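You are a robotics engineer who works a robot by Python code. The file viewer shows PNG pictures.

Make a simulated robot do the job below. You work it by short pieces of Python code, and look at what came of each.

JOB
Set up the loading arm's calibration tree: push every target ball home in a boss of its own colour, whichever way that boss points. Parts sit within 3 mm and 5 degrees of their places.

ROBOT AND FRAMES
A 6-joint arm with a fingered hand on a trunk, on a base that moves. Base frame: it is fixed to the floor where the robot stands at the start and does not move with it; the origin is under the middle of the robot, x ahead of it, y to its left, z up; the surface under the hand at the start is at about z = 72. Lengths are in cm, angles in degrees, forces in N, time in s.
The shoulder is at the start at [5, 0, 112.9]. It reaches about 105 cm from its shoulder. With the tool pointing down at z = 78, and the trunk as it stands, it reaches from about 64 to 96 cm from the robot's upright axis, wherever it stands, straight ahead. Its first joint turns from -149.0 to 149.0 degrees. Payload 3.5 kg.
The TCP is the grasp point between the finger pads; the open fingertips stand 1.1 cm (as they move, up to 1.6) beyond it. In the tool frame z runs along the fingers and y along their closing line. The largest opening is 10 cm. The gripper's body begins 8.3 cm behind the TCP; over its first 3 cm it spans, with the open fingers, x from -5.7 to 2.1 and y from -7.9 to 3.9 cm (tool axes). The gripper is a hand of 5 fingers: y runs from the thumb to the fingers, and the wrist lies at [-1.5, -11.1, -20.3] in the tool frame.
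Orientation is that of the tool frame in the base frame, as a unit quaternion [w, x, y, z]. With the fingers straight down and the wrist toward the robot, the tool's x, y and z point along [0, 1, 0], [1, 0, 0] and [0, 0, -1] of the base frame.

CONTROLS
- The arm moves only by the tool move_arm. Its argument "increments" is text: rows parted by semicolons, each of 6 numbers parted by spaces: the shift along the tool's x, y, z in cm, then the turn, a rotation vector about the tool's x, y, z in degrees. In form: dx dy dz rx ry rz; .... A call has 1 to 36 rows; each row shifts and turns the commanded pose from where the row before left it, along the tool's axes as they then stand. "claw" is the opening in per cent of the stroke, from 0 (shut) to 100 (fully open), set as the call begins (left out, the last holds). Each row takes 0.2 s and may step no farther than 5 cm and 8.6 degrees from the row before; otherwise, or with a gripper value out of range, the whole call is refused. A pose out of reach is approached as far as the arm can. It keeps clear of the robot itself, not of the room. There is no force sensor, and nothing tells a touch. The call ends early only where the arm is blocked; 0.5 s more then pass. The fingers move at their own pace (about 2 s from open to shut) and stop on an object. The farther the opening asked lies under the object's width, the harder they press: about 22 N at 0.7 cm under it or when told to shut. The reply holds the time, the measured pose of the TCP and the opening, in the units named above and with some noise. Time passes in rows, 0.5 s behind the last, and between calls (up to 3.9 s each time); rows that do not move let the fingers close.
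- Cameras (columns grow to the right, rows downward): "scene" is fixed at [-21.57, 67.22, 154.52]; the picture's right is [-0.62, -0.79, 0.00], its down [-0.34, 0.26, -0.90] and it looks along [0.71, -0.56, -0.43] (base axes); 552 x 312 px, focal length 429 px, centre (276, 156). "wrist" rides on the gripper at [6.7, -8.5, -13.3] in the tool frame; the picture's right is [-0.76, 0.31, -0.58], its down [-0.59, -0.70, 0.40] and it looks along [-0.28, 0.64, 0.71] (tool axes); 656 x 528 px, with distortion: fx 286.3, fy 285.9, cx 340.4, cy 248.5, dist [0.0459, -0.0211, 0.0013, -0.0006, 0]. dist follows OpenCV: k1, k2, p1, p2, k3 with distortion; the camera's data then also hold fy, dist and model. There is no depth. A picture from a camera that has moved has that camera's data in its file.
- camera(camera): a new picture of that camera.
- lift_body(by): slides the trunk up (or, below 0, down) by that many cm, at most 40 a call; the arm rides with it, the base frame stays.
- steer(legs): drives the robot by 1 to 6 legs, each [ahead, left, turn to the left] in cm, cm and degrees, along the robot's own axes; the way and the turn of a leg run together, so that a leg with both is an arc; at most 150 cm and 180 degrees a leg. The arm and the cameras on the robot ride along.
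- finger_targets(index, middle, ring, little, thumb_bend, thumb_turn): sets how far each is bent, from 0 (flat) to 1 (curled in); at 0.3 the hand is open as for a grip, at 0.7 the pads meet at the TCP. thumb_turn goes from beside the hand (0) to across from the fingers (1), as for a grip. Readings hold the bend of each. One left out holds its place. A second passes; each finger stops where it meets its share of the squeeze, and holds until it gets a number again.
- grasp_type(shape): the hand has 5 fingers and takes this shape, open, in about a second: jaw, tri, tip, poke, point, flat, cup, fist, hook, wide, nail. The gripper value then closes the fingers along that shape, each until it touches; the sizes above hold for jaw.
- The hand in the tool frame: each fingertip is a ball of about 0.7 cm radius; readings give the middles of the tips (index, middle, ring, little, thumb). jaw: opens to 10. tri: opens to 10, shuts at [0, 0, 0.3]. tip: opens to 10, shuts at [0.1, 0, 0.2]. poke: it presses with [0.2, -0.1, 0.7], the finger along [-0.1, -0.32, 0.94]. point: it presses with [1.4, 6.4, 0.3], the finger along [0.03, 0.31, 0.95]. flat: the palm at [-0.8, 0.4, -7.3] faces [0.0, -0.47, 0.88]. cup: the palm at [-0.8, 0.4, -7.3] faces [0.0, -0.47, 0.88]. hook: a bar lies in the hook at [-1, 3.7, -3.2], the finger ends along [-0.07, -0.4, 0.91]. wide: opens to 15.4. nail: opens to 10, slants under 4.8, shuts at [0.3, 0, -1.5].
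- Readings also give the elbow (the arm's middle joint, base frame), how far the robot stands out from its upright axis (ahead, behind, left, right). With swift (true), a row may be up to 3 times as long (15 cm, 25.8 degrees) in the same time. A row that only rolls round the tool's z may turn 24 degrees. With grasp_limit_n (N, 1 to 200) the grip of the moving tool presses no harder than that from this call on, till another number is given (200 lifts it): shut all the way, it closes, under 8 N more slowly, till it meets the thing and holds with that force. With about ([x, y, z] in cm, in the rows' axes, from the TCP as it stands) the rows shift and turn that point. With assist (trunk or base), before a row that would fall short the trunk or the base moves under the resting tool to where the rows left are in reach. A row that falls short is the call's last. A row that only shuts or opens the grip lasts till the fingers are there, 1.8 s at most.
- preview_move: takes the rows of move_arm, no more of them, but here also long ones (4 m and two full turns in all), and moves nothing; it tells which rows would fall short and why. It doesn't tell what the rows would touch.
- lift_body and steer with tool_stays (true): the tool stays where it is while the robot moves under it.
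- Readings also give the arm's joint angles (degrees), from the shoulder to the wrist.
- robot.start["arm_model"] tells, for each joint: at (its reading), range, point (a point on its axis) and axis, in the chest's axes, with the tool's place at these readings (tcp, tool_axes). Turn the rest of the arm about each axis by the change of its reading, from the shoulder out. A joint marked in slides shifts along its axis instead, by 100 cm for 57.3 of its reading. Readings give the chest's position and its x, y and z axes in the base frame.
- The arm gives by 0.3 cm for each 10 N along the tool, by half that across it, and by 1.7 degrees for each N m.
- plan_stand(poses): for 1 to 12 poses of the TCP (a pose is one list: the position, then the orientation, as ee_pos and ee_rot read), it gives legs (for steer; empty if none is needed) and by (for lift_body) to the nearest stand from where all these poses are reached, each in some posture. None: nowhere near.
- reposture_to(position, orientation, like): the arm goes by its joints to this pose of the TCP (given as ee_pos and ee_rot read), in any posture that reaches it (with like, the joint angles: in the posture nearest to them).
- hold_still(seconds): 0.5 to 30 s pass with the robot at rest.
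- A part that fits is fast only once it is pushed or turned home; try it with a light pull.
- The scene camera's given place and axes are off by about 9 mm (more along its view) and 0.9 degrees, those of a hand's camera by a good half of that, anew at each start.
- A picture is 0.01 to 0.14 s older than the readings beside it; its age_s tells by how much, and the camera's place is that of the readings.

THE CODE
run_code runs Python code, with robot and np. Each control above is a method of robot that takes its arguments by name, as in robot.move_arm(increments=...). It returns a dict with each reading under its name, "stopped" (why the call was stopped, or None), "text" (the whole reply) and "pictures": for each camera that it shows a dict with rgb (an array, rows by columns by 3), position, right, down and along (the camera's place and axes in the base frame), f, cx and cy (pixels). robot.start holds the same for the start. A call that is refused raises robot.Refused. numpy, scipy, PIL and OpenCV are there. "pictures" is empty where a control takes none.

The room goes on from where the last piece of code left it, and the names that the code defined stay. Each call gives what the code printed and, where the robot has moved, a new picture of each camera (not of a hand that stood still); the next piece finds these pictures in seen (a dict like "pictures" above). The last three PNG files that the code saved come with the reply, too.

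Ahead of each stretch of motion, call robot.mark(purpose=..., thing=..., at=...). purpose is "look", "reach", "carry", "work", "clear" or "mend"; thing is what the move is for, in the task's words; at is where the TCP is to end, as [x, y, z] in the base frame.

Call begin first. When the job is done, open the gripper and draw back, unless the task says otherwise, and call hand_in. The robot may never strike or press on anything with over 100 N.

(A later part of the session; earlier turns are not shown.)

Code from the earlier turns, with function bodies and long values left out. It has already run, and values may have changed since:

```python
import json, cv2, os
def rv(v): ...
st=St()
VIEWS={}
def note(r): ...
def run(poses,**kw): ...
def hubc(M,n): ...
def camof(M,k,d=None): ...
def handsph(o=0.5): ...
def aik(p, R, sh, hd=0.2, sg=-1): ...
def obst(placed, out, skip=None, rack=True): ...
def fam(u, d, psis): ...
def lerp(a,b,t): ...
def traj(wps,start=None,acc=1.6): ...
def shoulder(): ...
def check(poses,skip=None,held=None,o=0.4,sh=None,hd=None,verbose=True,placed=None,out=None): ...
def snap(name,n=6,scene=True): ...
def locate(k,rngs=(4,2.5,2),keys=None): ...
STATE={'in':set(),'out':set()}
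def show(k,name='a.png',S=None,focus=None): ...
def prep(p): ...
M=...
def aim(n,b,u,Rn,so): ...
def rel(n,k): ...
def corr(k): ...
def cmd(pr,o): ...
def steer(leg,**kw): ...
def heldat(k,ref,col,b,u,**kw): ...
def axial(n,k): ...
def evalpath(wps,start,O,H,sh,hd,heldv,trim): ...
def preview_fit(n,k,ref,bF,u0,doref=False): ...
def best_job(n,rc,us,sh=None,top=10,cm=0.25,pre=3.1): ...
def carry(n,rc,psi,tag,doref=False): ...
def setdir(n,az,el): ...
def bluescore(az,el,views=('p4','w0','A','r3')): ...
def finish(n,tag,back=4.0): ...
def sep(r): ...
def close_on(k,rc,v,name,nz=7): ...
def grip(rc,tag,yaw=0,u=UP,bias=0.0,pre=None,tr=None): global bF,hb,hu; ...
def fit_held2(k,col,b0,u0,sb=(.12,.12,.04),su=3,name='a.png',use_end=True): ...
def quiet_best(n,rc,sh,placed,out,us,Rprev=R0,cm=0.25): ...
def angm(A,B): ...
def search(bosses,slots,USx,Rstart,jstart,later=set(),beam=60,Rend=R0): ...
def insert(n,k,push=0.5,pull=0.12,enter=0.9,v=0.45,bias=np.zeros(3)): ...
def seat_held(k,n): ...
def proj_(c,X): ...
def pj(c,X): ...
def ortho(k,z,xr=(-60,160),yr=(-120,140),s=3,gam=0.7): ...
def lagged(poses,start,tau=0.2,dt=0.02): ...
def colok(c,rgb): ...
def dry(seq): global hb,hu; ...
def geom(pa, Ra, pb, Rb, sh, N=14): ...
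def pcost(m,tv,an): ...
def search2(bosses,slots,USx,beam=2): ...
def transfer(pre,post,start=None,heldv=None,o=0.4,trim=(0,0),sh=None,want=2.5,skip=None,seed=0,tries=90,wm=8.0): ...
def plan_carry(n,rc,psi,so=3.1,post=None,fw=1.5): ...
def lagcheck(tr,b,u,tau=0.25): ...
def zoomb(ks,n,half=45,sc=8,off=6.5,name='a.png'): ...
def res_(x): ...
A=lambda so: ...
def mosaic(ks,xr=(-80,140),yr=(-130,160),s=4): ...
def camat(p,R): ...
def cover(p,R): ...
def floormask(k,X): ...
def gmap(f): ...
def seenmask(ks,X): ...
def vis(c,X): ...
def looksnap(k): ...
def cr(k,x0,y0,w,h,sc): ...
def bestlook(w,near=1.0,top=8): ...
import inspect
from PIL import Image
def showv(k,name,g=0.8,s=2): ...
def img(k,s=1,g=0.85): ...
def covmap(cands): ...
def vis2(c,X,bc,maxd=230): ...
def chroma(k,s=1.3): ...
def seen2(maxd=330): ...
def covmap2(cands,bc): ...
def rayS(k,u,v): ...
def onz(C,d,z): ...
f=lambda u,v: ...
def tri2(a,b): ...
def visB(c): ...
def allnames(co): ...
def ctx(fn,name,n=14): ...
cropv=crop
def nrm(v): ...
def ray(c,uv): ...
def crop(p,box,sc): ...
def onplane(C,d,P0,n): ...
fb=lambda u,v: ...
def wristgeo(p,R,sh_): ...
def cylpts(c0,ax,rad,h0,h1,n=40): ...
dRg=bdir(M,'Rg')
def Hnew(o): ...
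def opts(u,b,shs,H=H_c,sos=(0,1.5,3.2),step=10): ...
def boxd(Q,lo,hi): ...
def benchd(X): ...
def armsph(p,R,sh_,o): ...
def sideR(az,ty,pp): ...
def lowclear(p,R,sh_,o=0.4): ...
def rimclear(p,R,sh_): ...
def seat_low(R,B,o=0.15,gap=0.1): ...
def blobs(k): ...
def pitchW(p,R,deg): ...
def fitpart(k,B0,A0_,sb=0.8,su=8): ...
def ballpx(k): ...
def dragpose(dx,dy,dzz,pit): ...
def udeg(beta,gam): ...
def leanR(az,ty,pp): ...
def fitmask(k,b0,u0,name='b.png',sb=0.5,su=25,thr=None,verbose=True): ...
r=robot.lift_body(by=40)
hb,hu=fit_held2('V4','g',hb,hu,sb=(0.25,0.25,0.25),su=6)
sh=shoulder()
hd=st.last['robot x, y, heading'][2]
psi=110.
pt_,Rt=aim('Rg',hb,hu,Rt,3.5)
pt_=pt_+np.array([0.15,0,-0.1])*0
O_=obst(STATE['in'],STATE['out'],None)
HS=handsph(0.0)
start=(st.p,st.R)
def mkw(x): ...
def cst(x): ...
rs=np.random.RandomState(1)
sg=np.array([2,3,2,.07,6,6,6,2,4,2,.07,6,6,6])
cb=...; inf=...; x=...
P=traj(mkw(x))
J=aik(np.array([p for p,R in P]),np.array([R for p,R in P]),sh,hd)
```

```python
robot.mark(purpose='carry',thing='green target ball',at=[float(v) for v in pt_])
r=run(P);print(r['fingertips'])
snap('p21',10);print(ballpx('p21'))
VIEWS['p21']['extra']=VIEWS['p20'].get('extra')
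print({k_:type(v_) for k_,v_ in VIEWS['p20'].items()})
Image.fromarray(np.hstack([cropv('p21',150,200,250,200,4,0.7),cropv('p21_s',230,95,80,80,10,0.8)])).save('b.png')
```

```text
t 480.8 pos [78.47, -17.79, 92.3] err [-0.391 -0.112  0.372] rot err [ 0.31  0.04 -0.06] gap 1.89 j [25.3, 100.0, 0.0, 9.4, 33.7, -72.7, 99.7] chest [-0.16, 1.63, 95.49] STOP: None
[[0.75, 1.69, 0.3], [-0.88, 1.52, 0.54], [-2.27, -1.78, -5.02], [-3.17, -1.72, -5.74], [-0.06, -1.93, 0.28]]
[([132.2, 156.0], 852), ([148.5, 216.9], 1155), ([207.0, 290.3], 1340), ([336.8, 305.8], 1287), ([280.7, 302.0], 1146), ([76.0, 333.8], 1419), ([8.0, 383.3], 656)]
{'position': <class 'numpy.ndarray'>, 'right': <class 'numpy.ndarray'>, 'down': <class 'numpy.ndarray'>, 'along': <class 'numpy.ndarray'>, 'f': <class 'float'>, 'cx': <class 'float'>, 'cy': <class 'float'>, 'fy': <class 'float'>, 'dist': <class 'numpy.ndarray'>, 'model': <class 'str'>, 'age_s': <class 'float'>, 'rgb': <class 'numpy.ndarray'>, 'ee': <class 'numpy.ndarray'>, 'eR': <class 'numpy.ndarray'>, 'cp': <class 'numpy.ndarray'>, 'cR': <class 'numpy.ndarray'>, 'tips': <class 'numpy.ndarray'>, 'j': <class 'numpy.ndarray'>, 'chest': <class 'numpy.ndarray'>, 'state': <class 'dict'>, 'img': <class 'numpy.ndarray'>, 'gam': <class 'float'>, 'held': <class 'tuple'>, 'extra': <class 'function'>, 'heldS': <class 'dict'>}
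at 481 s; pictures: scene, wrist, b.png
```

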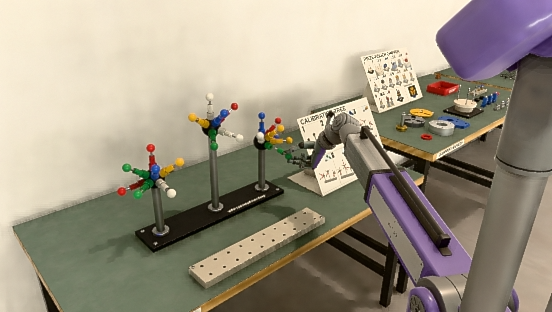

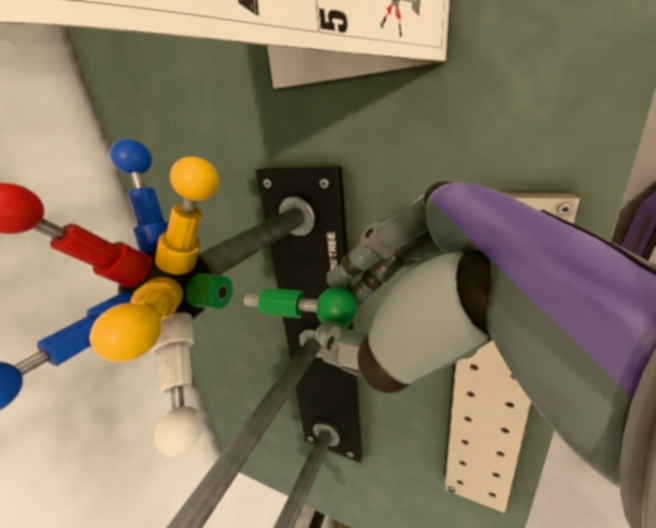

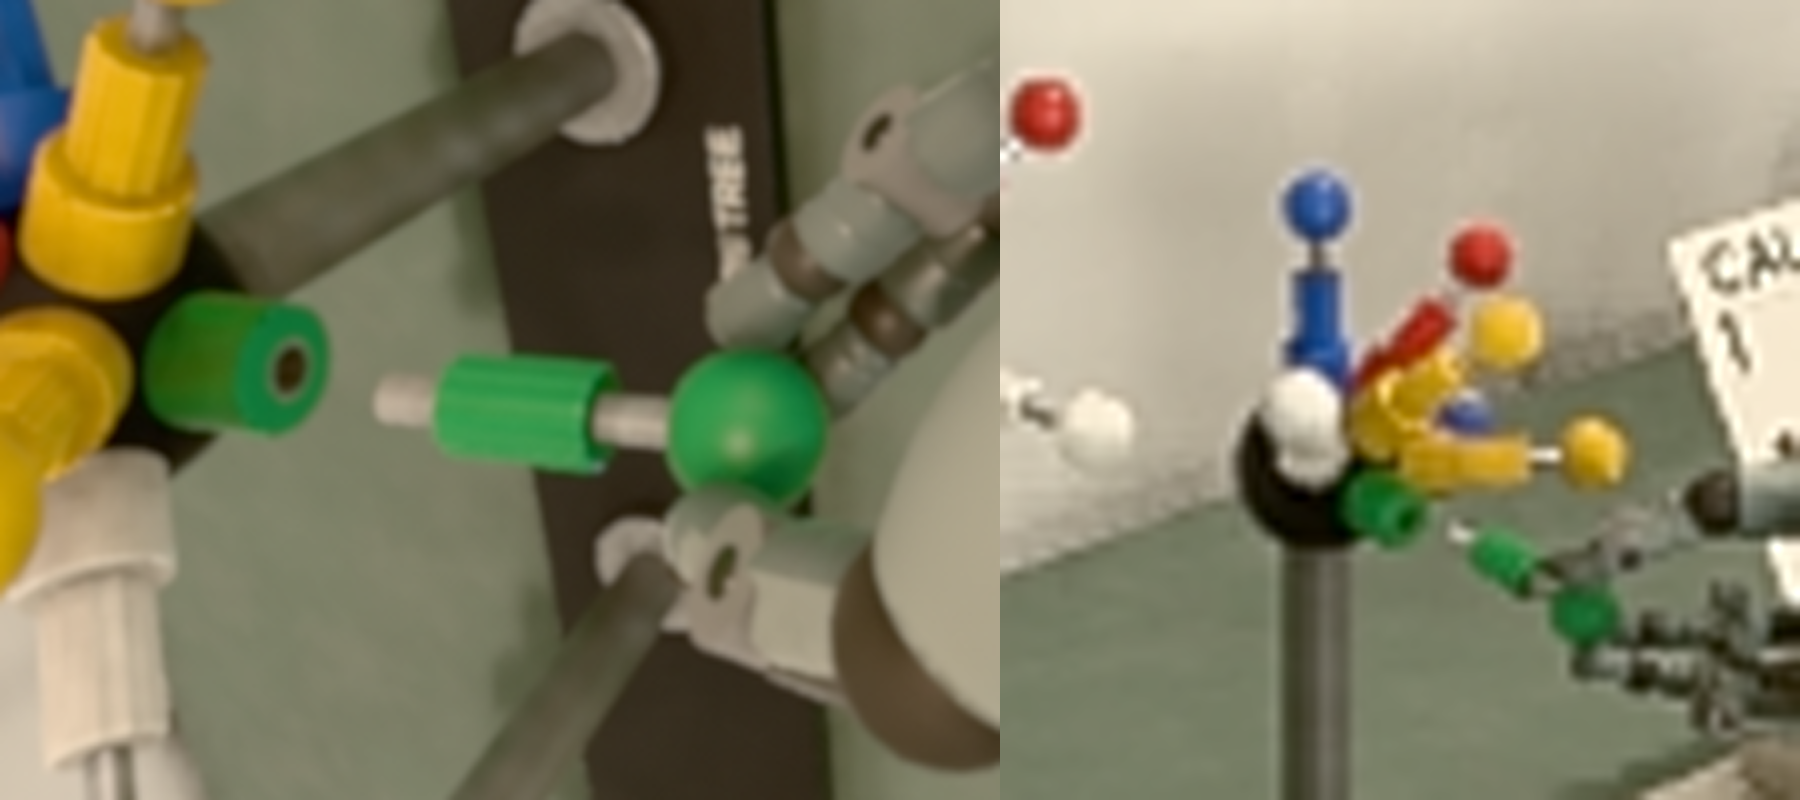

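```python
k='p21';print('extra' in VIEWS['V4'],'held' in VIEWS['V4'])
VIEWS[k]['extra']=VIEWS['V4'].get('extra');VIEWS[k]['held']=(hb,hu,'g')
if VIEWS[k]['extra'] is None: VIEWS[k].pop('extra')
locate(k,rngs=(9,6,4,2.5,2))
hb2,hu2=fit_held2(k,'g',hb,hu,sb=(0.2,0.2,0.2),su=5)
rel('Rg',k);print(axial('Rg',k))
show(k,name='b.png',focus=hubc(M,'Rg')+dRg*8)
```

```text
True True
{'p21': (978, 0.32), 'x': (11, 0.35)}
v [ 0.074 -0.071  0.002 -0.231 -0.114  0.224] sd [0.003 0.005 0.006 0.02  0.013 0.014] true-cmd [-0.343 -0.133  0.46 ] [0.174 0.082 0.055]
held2 ball [ 0.056 -0.037  0.534] u [ 0.637 -0.06   0.768] tilt 1.1 sd [0.026 0.035 0.055 0.777 0.507] off [0.171 0.093] e [-0.027] n 133 [20 17  5]
tip axial/lateral(tool) (np.float64(2.28), array([ 0.08, -0.39, -0.1 ]))  ball (np.float64(8.78), array([ 0.18, -0.36, -0.18])) angle 1.2
(np.float64(3.746376290601029), np.float64(0.43744006733372515))
at 481 s; pictures: a.png, b.png
```

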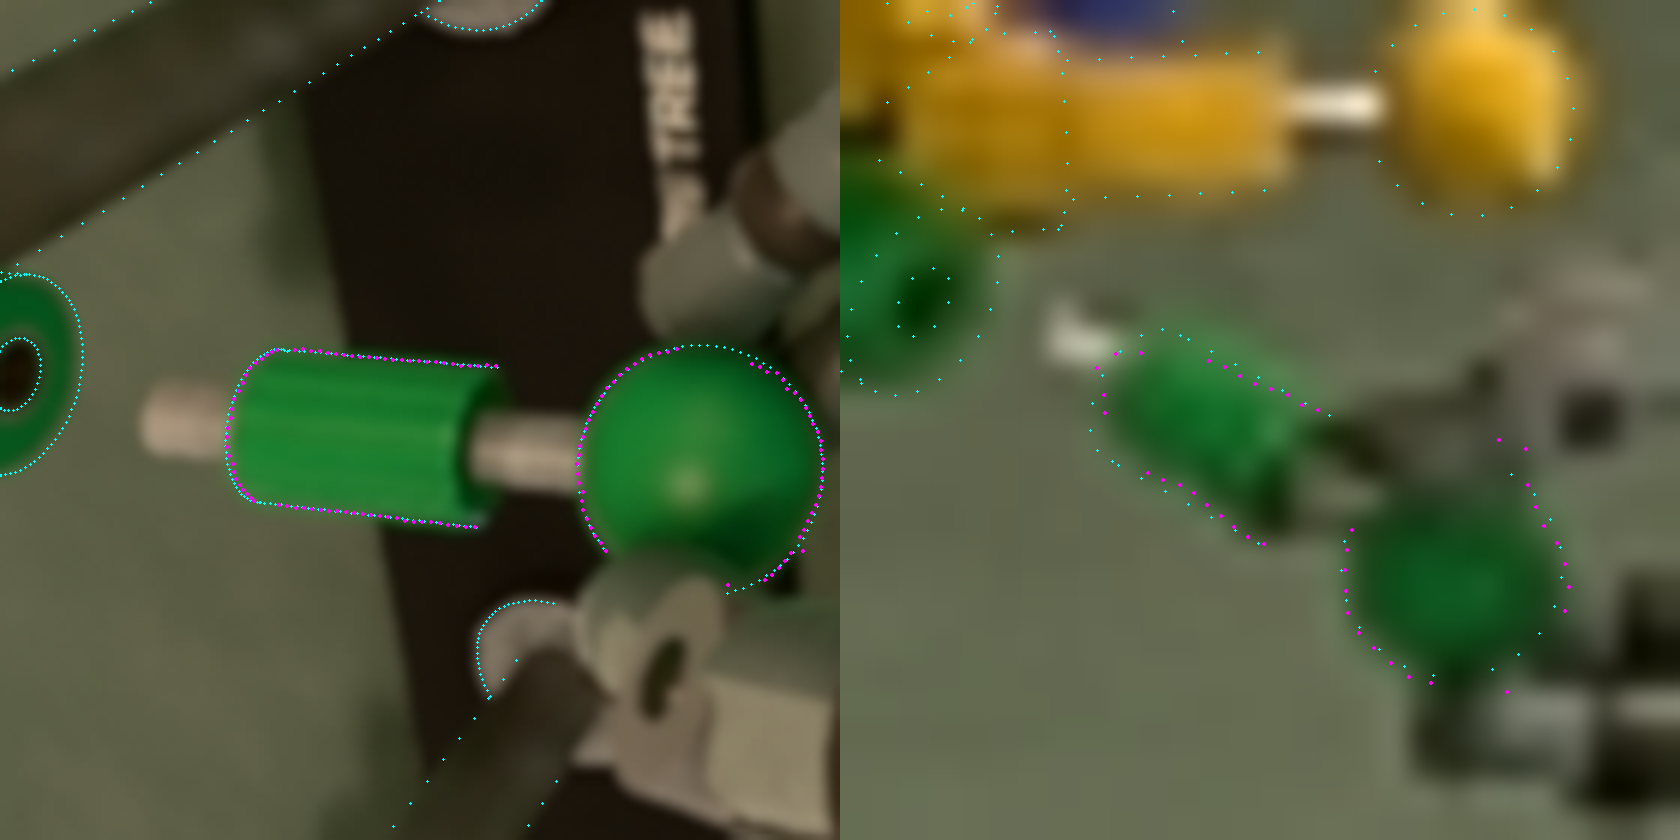

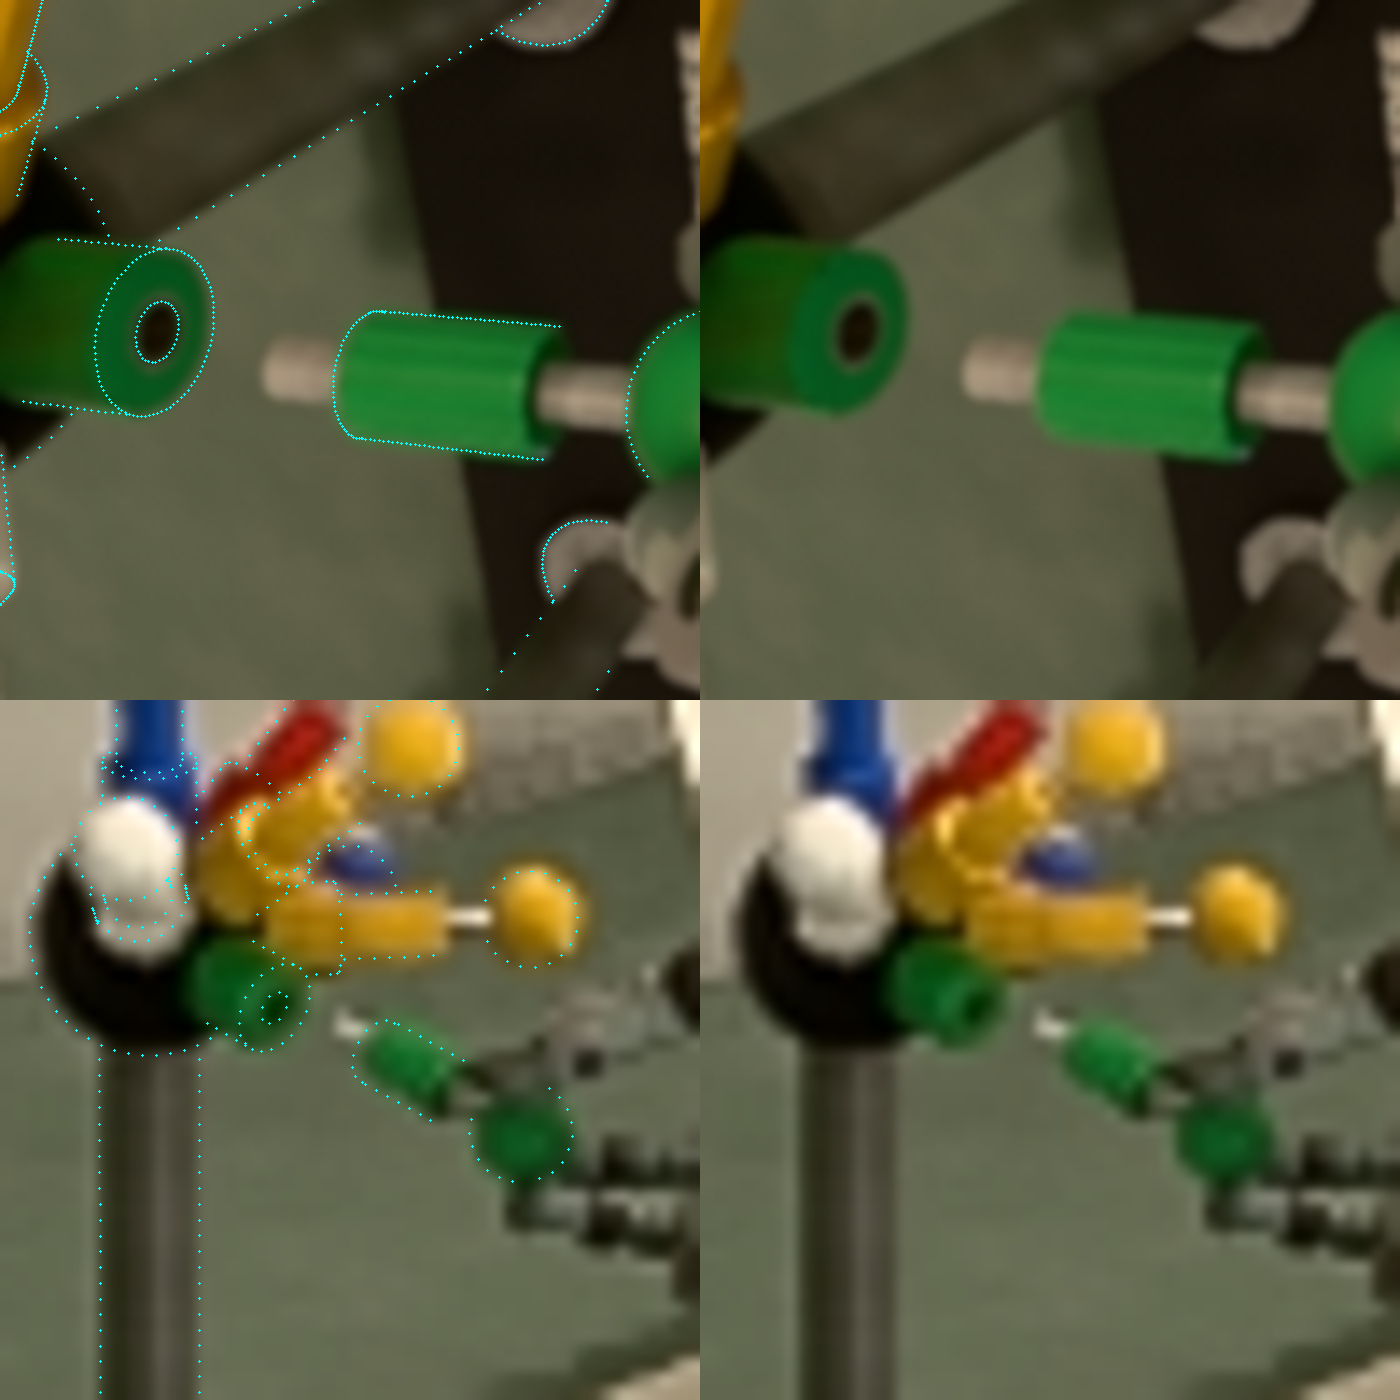

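```python
def lineup(k,so,v=0.6,**kw):
    b,u,col=VIEWS[k]['held'];cf=corr(k);Rn=camof(M,k)['tR'];A_=lambda s_:cf(aim('Rg',b,u,Rn,s_));s0=axial('Rg',k)[0]
    return run(traj([(*A_(max(so+0.05,s0-0.5)),v,0.3),(*A_(so),v,0)]),**kw)
def measure_held(k,ref,n=10):
    snap(k,n);b,u,col=VIEWS[ref]['held'];VIEWS[k]['held']=(b,u,col);VIEWS[k]['extra']=VIEWS[ref]['extra']
    locate(k,rngs=(6,4,2.5,2));fit_held2(k,'g',b,u,sb=(0.2,0.2,0.2),su=4);rel('Rg',k);print('standoff, lateral',np.round(axial('Rg',k),2),st.last['fingertips'])
    show(k,name='b.png',focus=hubc(M,'Rg')+dRg*7)
robot.mark(purpose='work',thing='green target ball',at=[float(v) for v in aim('Rg',hb2,hu2,st.R,0)[0]])
r=lineup('p21',2.0,grasp_limit_n=10)
measure_held('q21','p21')
```

```text
t 482.0 pos [80.29, -17.49, 92.21] err [-0.322 -0.06   0.567] rot err [ 0.09  0.08 -0.06] gap 1.95 j [24.1, 99.7, 0.0, 10.0, 32.6, -71.2, 101.6] chest [-0.15, 1.64, 95.49] STOP: None
{'q21': (974, 0.3), 'x': (11, 0.35)}
v [ 0.016  0.046  0.037 -0.26  -0.183  0.309] sd [0.002 0.004 0.005 0.02  0.013 0.013] true-cmd [-0.282 -0.064  0.522] [ 0.06   0.309 -0.014]
held2 ball [ 0.11  -0.026  0.474] u [ 0.649 -0.036  0.76 ] tilt 1.6 sd [0.026 0.034 0.053 0.783 0.492] off [0.073 0.042] e [-0.017] n 129 [18 17  5]
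tip axial/lateral(tool) (np.float64(0.48), array([ 0.11,  0.12, -0.08]))  ball (np.float64(6.98), array([ 0.03, -0.06, -0.03])) angle 1.8
standoff, lateral [1.95 0.08] [[0.8, 1.58, 0.3], [-0.88, 1.52, 0.54], [-2.24, -1.91, -5.5], [-3.21, -1.67, -6.18], [0.03, -1.84, 0.24]]
at 482 s; pictures: scene, wrist, a.png, b.png
```

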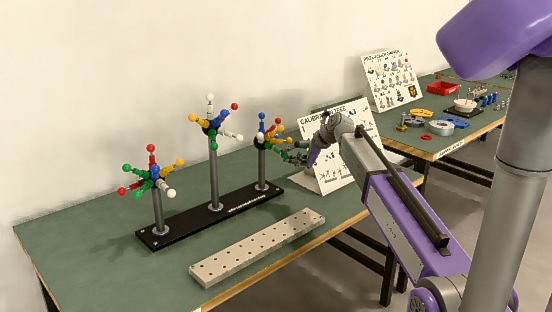

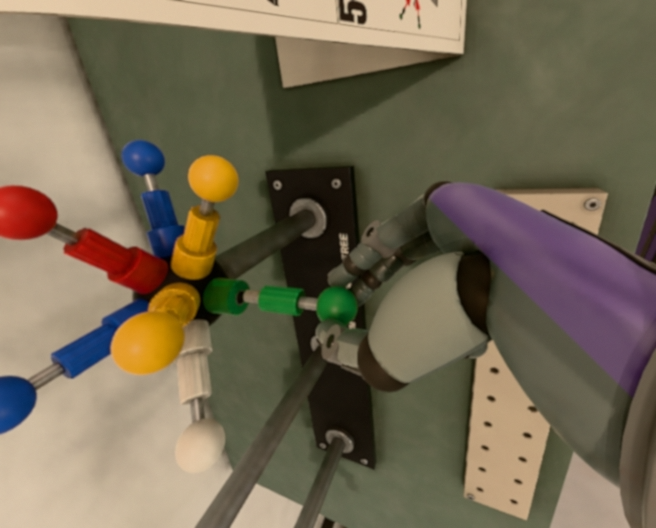

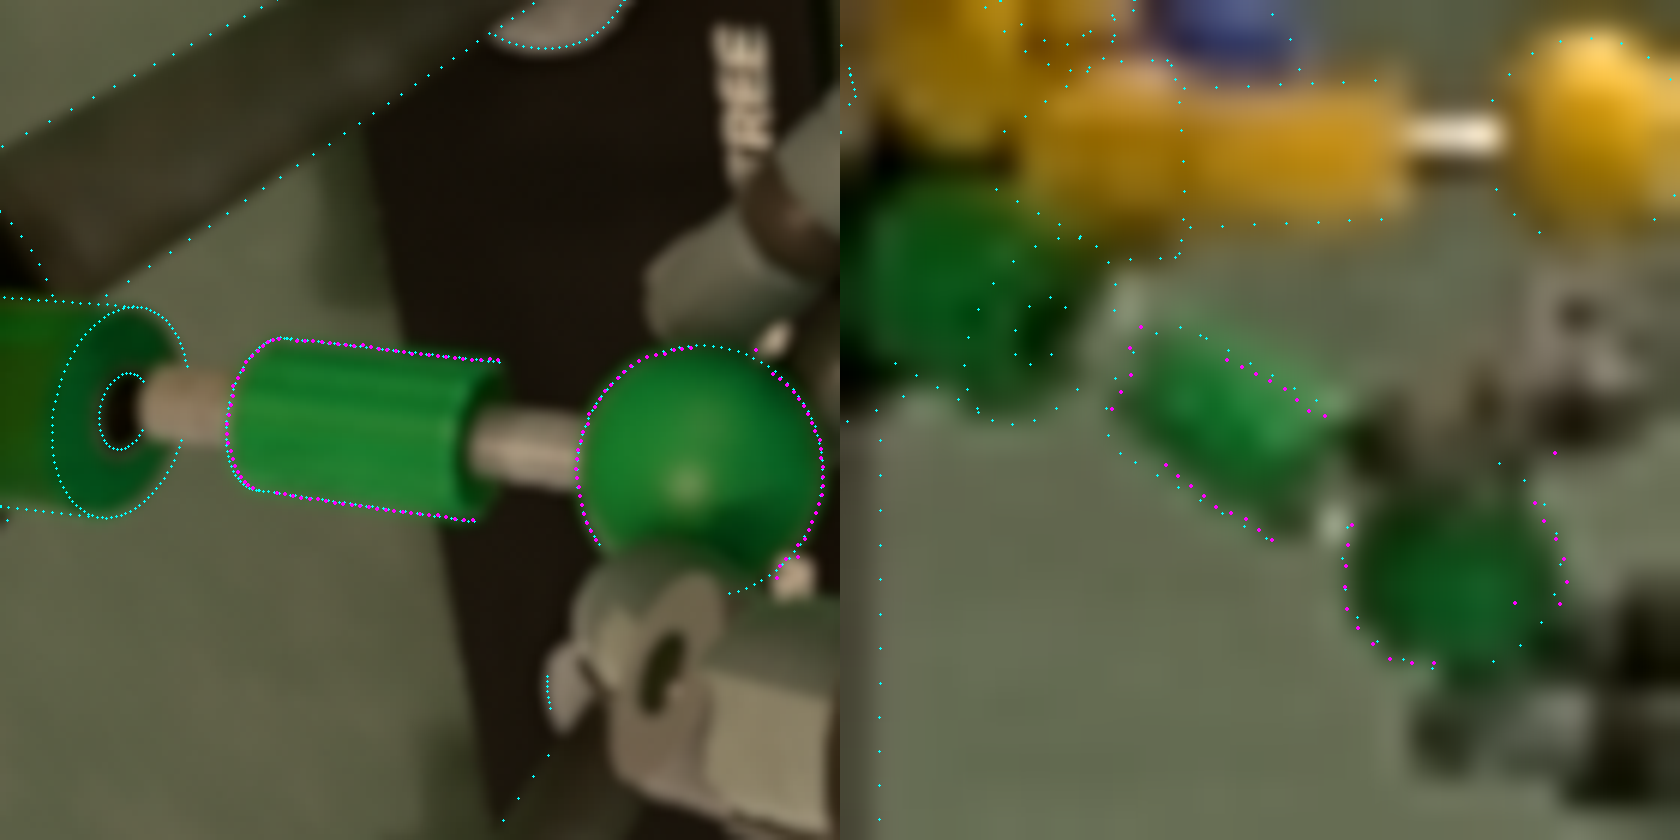

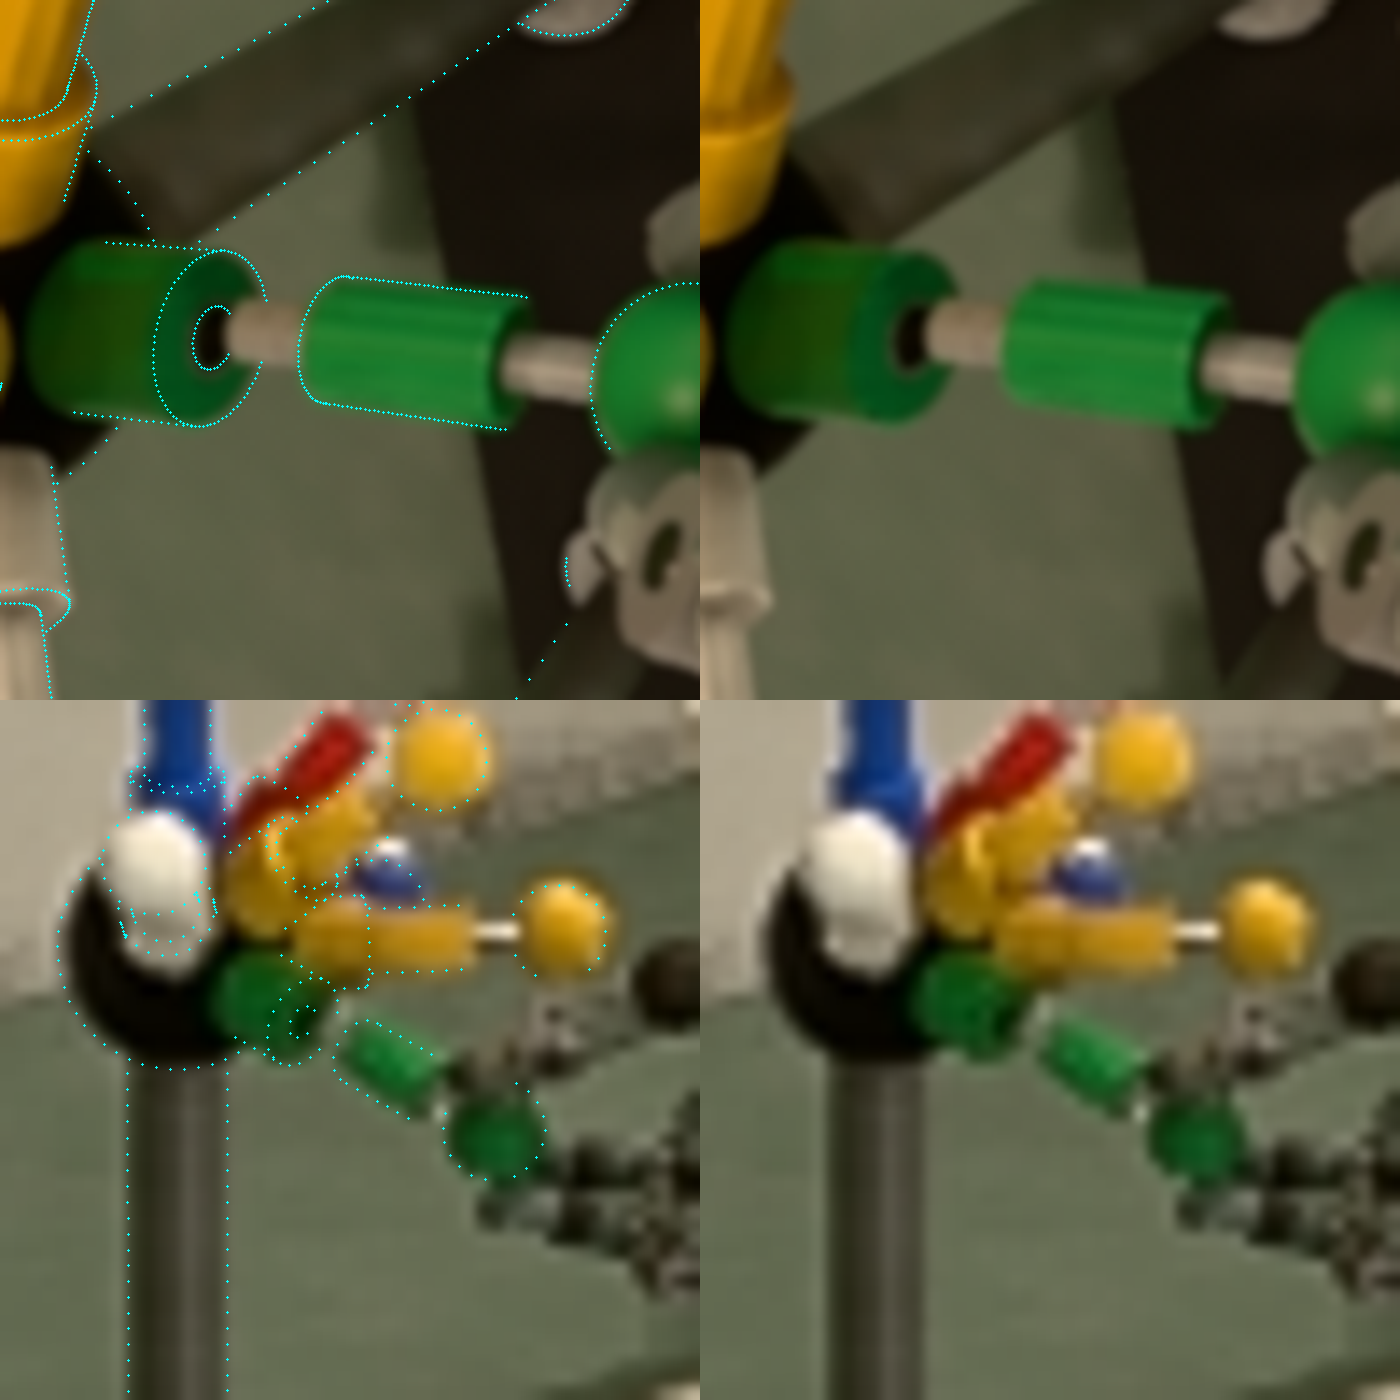

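```python
k='q21';b,u,col=VIEWS[k]['held'];cf=corr(k);Rn=camof(M,k)['tR'];A_=lambda s_:cf(aim('Rg',b,u,Rn,s_))
e0=np.array(st.last['ee_pos'])-st.p
r=run([A_(1.9),A_(1.75),A_(1.55),A_(1.3),A_(1.05),A_(0.85)])
print('give',((np.array(r['ee_pos'])-st.p-e0)@dRg).round(2))
measure_held('i21','q21')
```

```text
t 483.7 pos [80.94, -17.53, 92.04] err [-0.767 -0.193  0.392] rot err [ 0.2  -0.05 -0.33] gap 1.78 j [24.1, 99.2, 0.0, 10.4, 34.1, -70.5, 99.2] chest [-0.21, 1.63, 95.49] STOP: None
give 0.47
{'i21': (957, 0.31), 'x': (11, 0.35)}
v [ 0.061 -0.102  0.128 -0.224 -0.19   0.303] sd [0.002 0.004 0.005 0.02  0.012 0.013] true-cmd [-0.64  -0.111  0.48 ] [-0.056  0.089  0.214]
held2 ball [0.01  0.007 0.429] u [ 0.663 -0.047  0.747] tilt 1.2 sd [0.026 0.033 0.052 0.768 0.493] off [0.113 0.085] e [-0.035] n 130 [21 17  5]
tip axial/lateral(tool) (np.float64(-0.15), array([ 0.05, -0.06, -0.05]))  ball (np.float64(6.35), array([-0.03,  0.05,  0.02])) angle 1.3
standoff, lateral [1.32 0.06] [[0.8, 1.58, 0.3], [-0.8, 1.48, 0.59], [-2.21, -1.93, -5.6], [-3.21, -1.67, -6.18], [-0.11, -1.67, 0.26]]
at 484 s; pictures: scene, wrist, a.png, b.png
```

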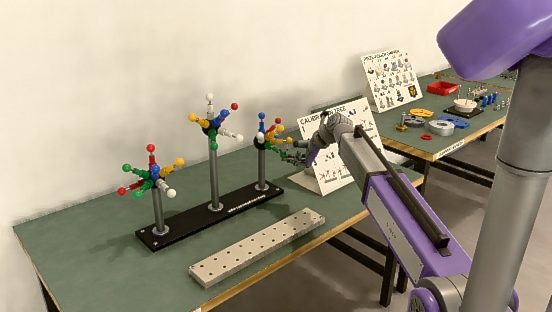

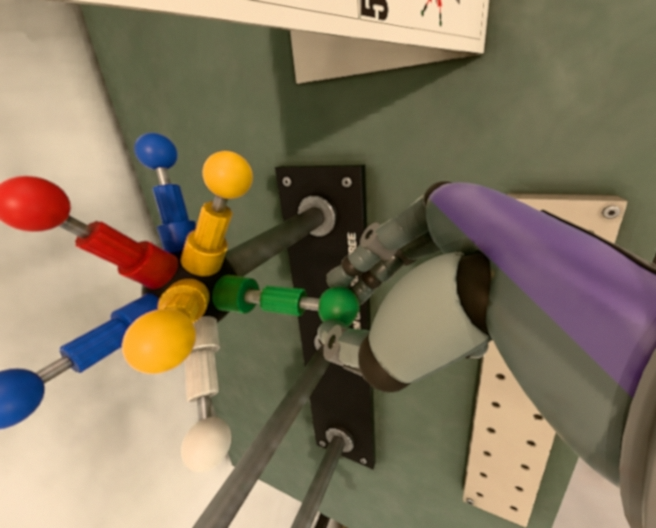

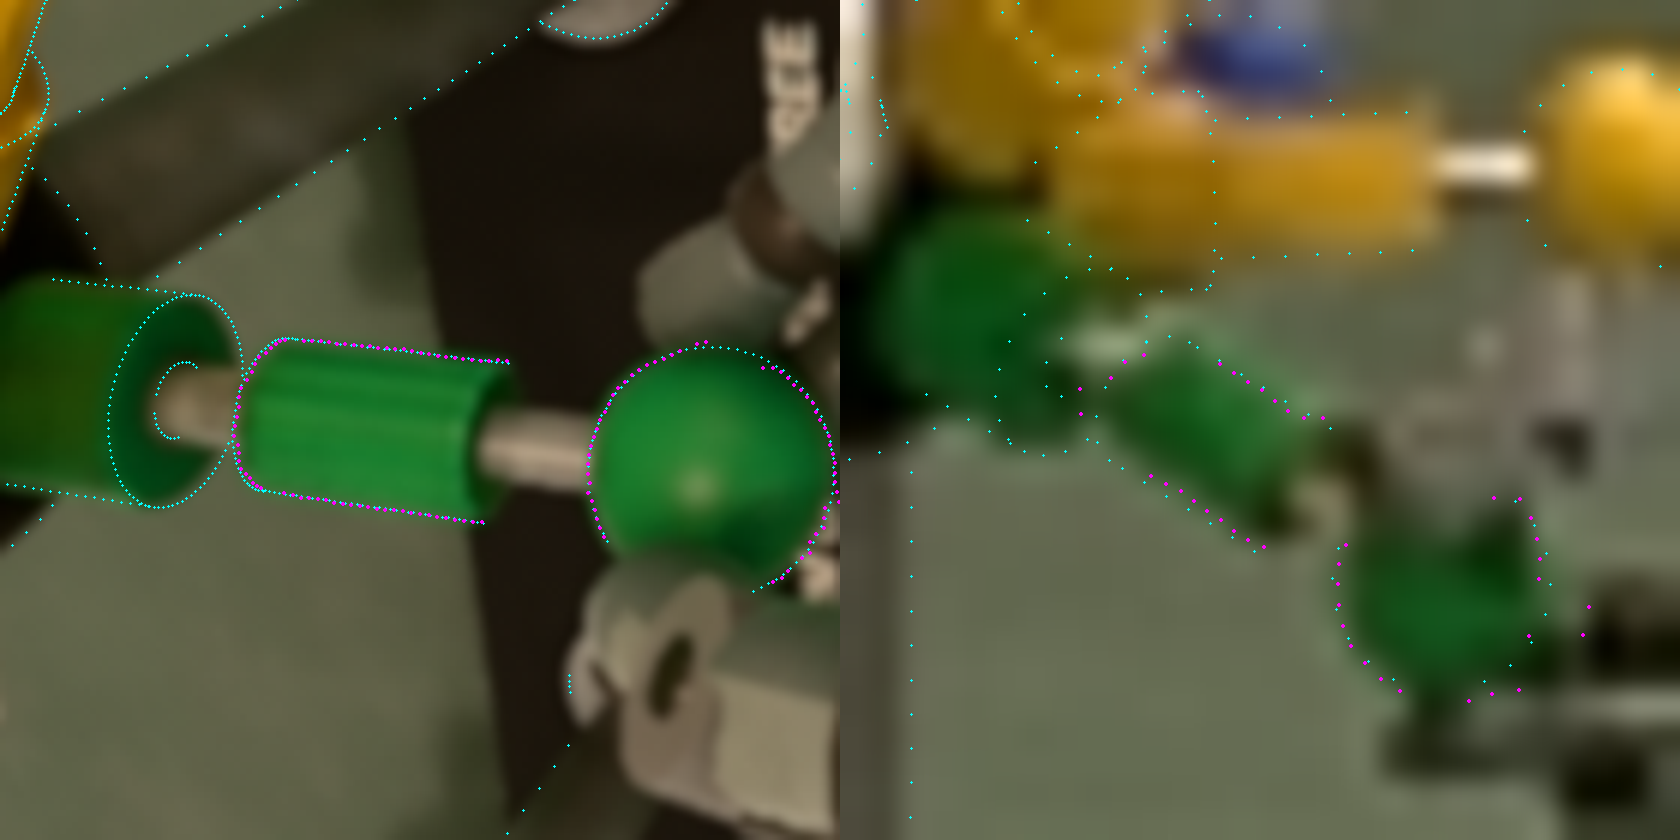

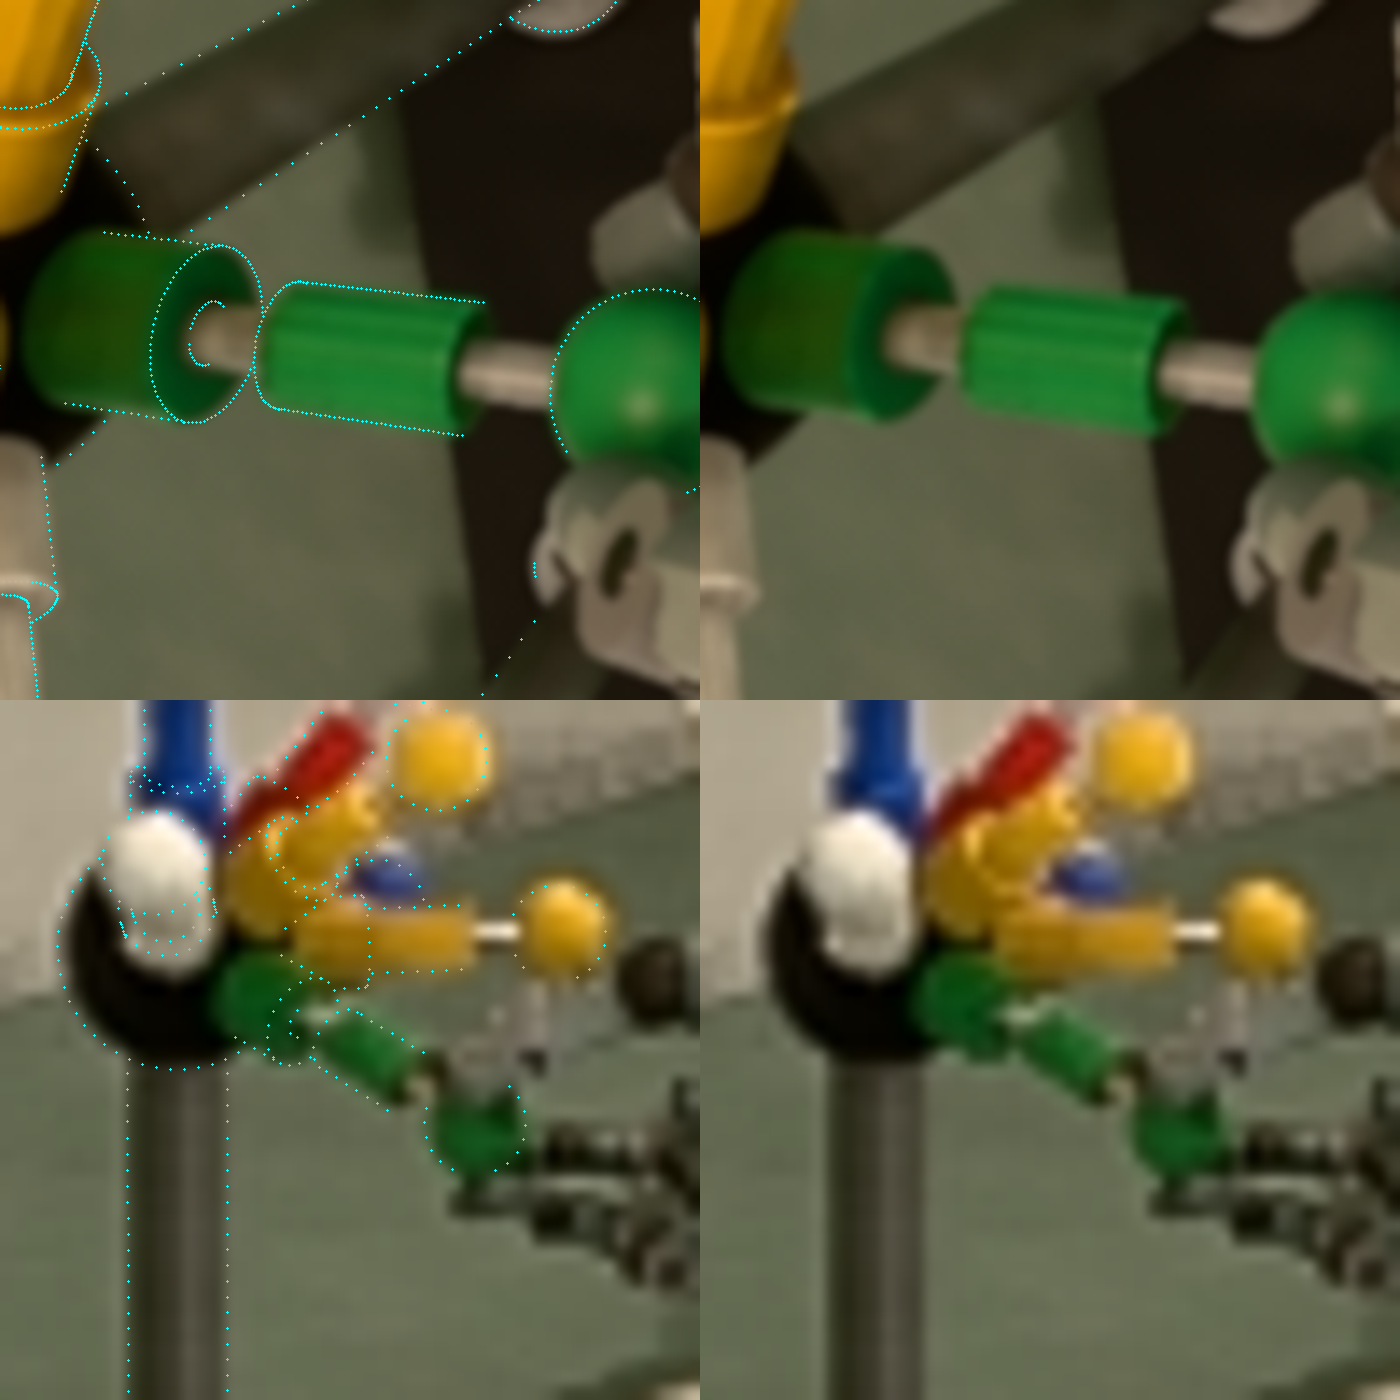

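```python
for n_,k_ in (('Lg0','p14'),('Lg0','ip14'),('Lg0','q14'),('Lg0','s14'),('Lg0','is14'),('Mg','p16'),('Mg','ip16'),('Lg1','p13'),('Lg1','ip13')):
    try: print(k_,end=' ');rel(n_,k_)
    except Exception as e: print(k_,e)
def zoomcmp(ks,name='a.png'):
    rows_=[]
    for k_ in ks:
        c=camof(M,k_);cs=camof(M,k_+'_s');b,u,_=VIEWS[k_]['held'];B=c['tp']+c['tR']@b;U=c['tR']@u;F_=hubc(M,'Rg')+dRg*(M['dim'][1]+M['lRg'][0]);tl=[]
        for cam_,kk,hw in ((c,k_,26),(cs,k_+'_s',11)):
            uu,vv=pj(cam_,(F_+dRg*0.7)[None]);x0=int(uu[0]-hw);y0=int(vv[0]-hw);Z=600/(2*hw)
            im_=np.clip(VIEWS[kk]['rgb'][y0:y0+2*hw,x0:x0+2*hw],0,255);im_=cv2.resize((255*(im_/255)**0.65).astype(np.uint8),(600,600),interpolation=cv2.INTER_CUBIC)
            for Q,col_ in ((cylpts(F_,dRg,0.43,0,0),(0,255,255)),(cylpts(F_,dRg,1.183,0,0),(0,255,255)),(cylpts(B,U,0.38,6.45,6.45),(255,255,0)),(cylpts(B,U,0.83,2.343,5.035),(255,0,255))):
                for a_,b_ in zip(*pj(cam_,Q)): cv2.circle(im_,(int((a_-x0+.5)*Z),int((b_-y0+.5)*Z)),1,col_,-1)
            tl.append(im_)
        rows_.append(np.vstack(tl))
    Image.fromarray(np.hstack(rows_)).save(name)
zoomcmp(['p21','q21','i21'])
```

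```text
p14 tip axial/lateral(tool) (np.float64(1.69), array([ 0.07, -0.22, -0.11]))  ball (np.float64(8.19), array([ 0.18, -0.09, -0.07])) angle 1.6
ip14 tip axial/lateral(tool) (np.float64(-0.02), array([0.56, 0.32, 0.09]))  ball (np.float64(6.45), array([ 0.18, -0.08, -0.06])) angle 5.1
q14 tip axial/lateral(tool) (np.float64(0.72), array([-0.56, -0.4 , -0.06]))  ball (np.float64(7.2), array([-0.12, -0.08, -0.01])) angle 4.8
s14 tip axial/lateral(tool) (np.float64(0.42), array([0.06, 0.04, 0.01]))  ball (np.float64(6.92), array([0.05, 0.03, 0.01])) angle 0.2
is14 tip axial/lateral(tool) (np.float64(-0.56), array([-0.06,  0.09,  0.05]))  ball (np.float64(5.94), array([ 0.01, -0.01, -0.01])) angle 1.2
p16 tip axial/lateral(tool) (np.float64(1.67), array([0.18, 0.17, 0.  ]))  ball (np.float64(8.16), array([0.05, 0.12, 0.  ])) angle 1.2
ip16 tip axial/lateral(tool) (np.float64(-0.37), array([ 0.09, -0.01, -0.  ]))  ball (np.float64(6.13), array([ 0.12, -0.03, -0.  ])) angle 0.3
p13 tip axial/lateral(tool) (np.float64(1.7), array([0.02, 0.11, 0.  ]))  ball (np.float64(8.2), array([-0.01, -0.04, -0.  ])) angle 1.3
ip13 tip axial/lateral(tool) (np.float64(-0.85), array([-0.13,  0.08, -0.  ]))  ball (np.float64(5.65), array([-0.12,  0.09, -0.  ])) angle 0.1
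at 484 s; pictures: a.png
```

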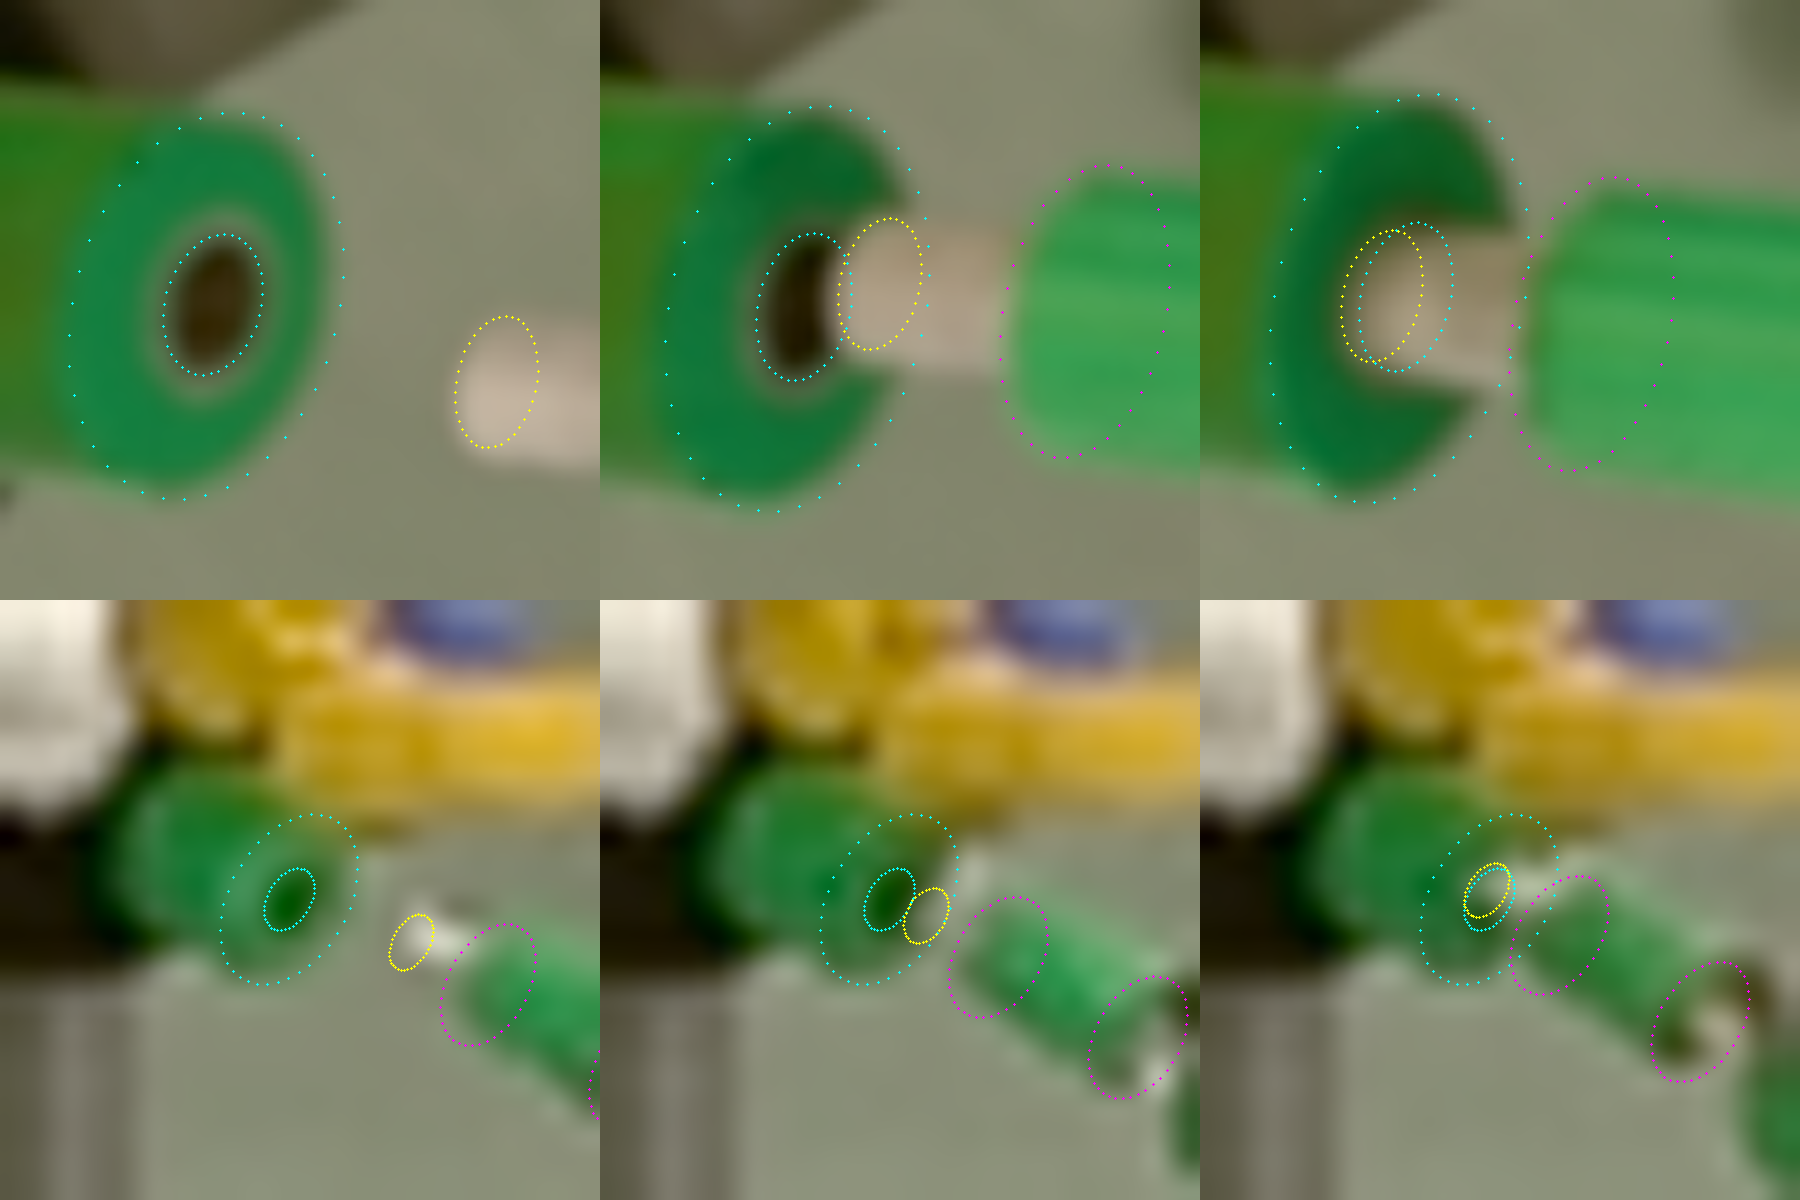

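```python
tgt=st.p+dRg*0.92
robot.mark(purpose='mend',thing='green target ball',at=tgt.tolist())
r=run(traj([(tgt,st.R,0.6,0)]))
print(r['stopped'],r['ee_pos'],st.p)
measure_held('r21','q21',n=14)
print(VIEWS['r21']['held'])
zoomcmp(['q21','i21','r21'])
```

```text
t 484.5 pos [80.33, -17.45, 92.06] err [-0.463 -0.039  0.487] rot err [ 0.26 -0.02 -0.48] gap 1.77 j [24.4, 99.2, 0.0, 10.1, 34.3, -70.5, 98.9] chest [-0.15, 1.64, 95.5] STOP: None
None [80.33, -17.45, 92.06] [ 80.793 -17.411  91.573]
{'r21': (971, 0.32), 'x': (11, 0.35)}
v [ 0.112 -0.045  0.147 -0.177 -0.113  0.316] sd [0.002 0.004 0.005 0.02  0.013 0.014] true-cmd [-0.283  0.001  0.535] [-0.071 -0.109  0.183]
held2 ball [ 0.083 -0.016  0.495] u [ 0.671 -0.05   0.74 ] tilt 1.8 sd [0.026 0.034 0.054 0.82  0.513] off [-0.038  0.092] e [-0.012] n 128 [18 17  5]
tip axial/lateral(tool) (np.float64(0.31), array([ 0.07, -0.17, -0.07]))  ball (np.float64(6.8), array([-0.07, -0.03,  0.06])) angle 2.1
standoff, lateral [1.77 0.09] [[0.8, 1.58, 0.3], [-0.83, 1.47, 0.6], [-2.21, -1.93, -5.6], [-3.21, -1.67, -6.18], [-0.04, -1.77, 0.29]]
(array([ 0.083, -0.016,  0.495]), array([ 0.671, -0.05 ,  0.74 ]), 'g')
at 485 s; pictures: scene, wrist, b.png, a.png
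```

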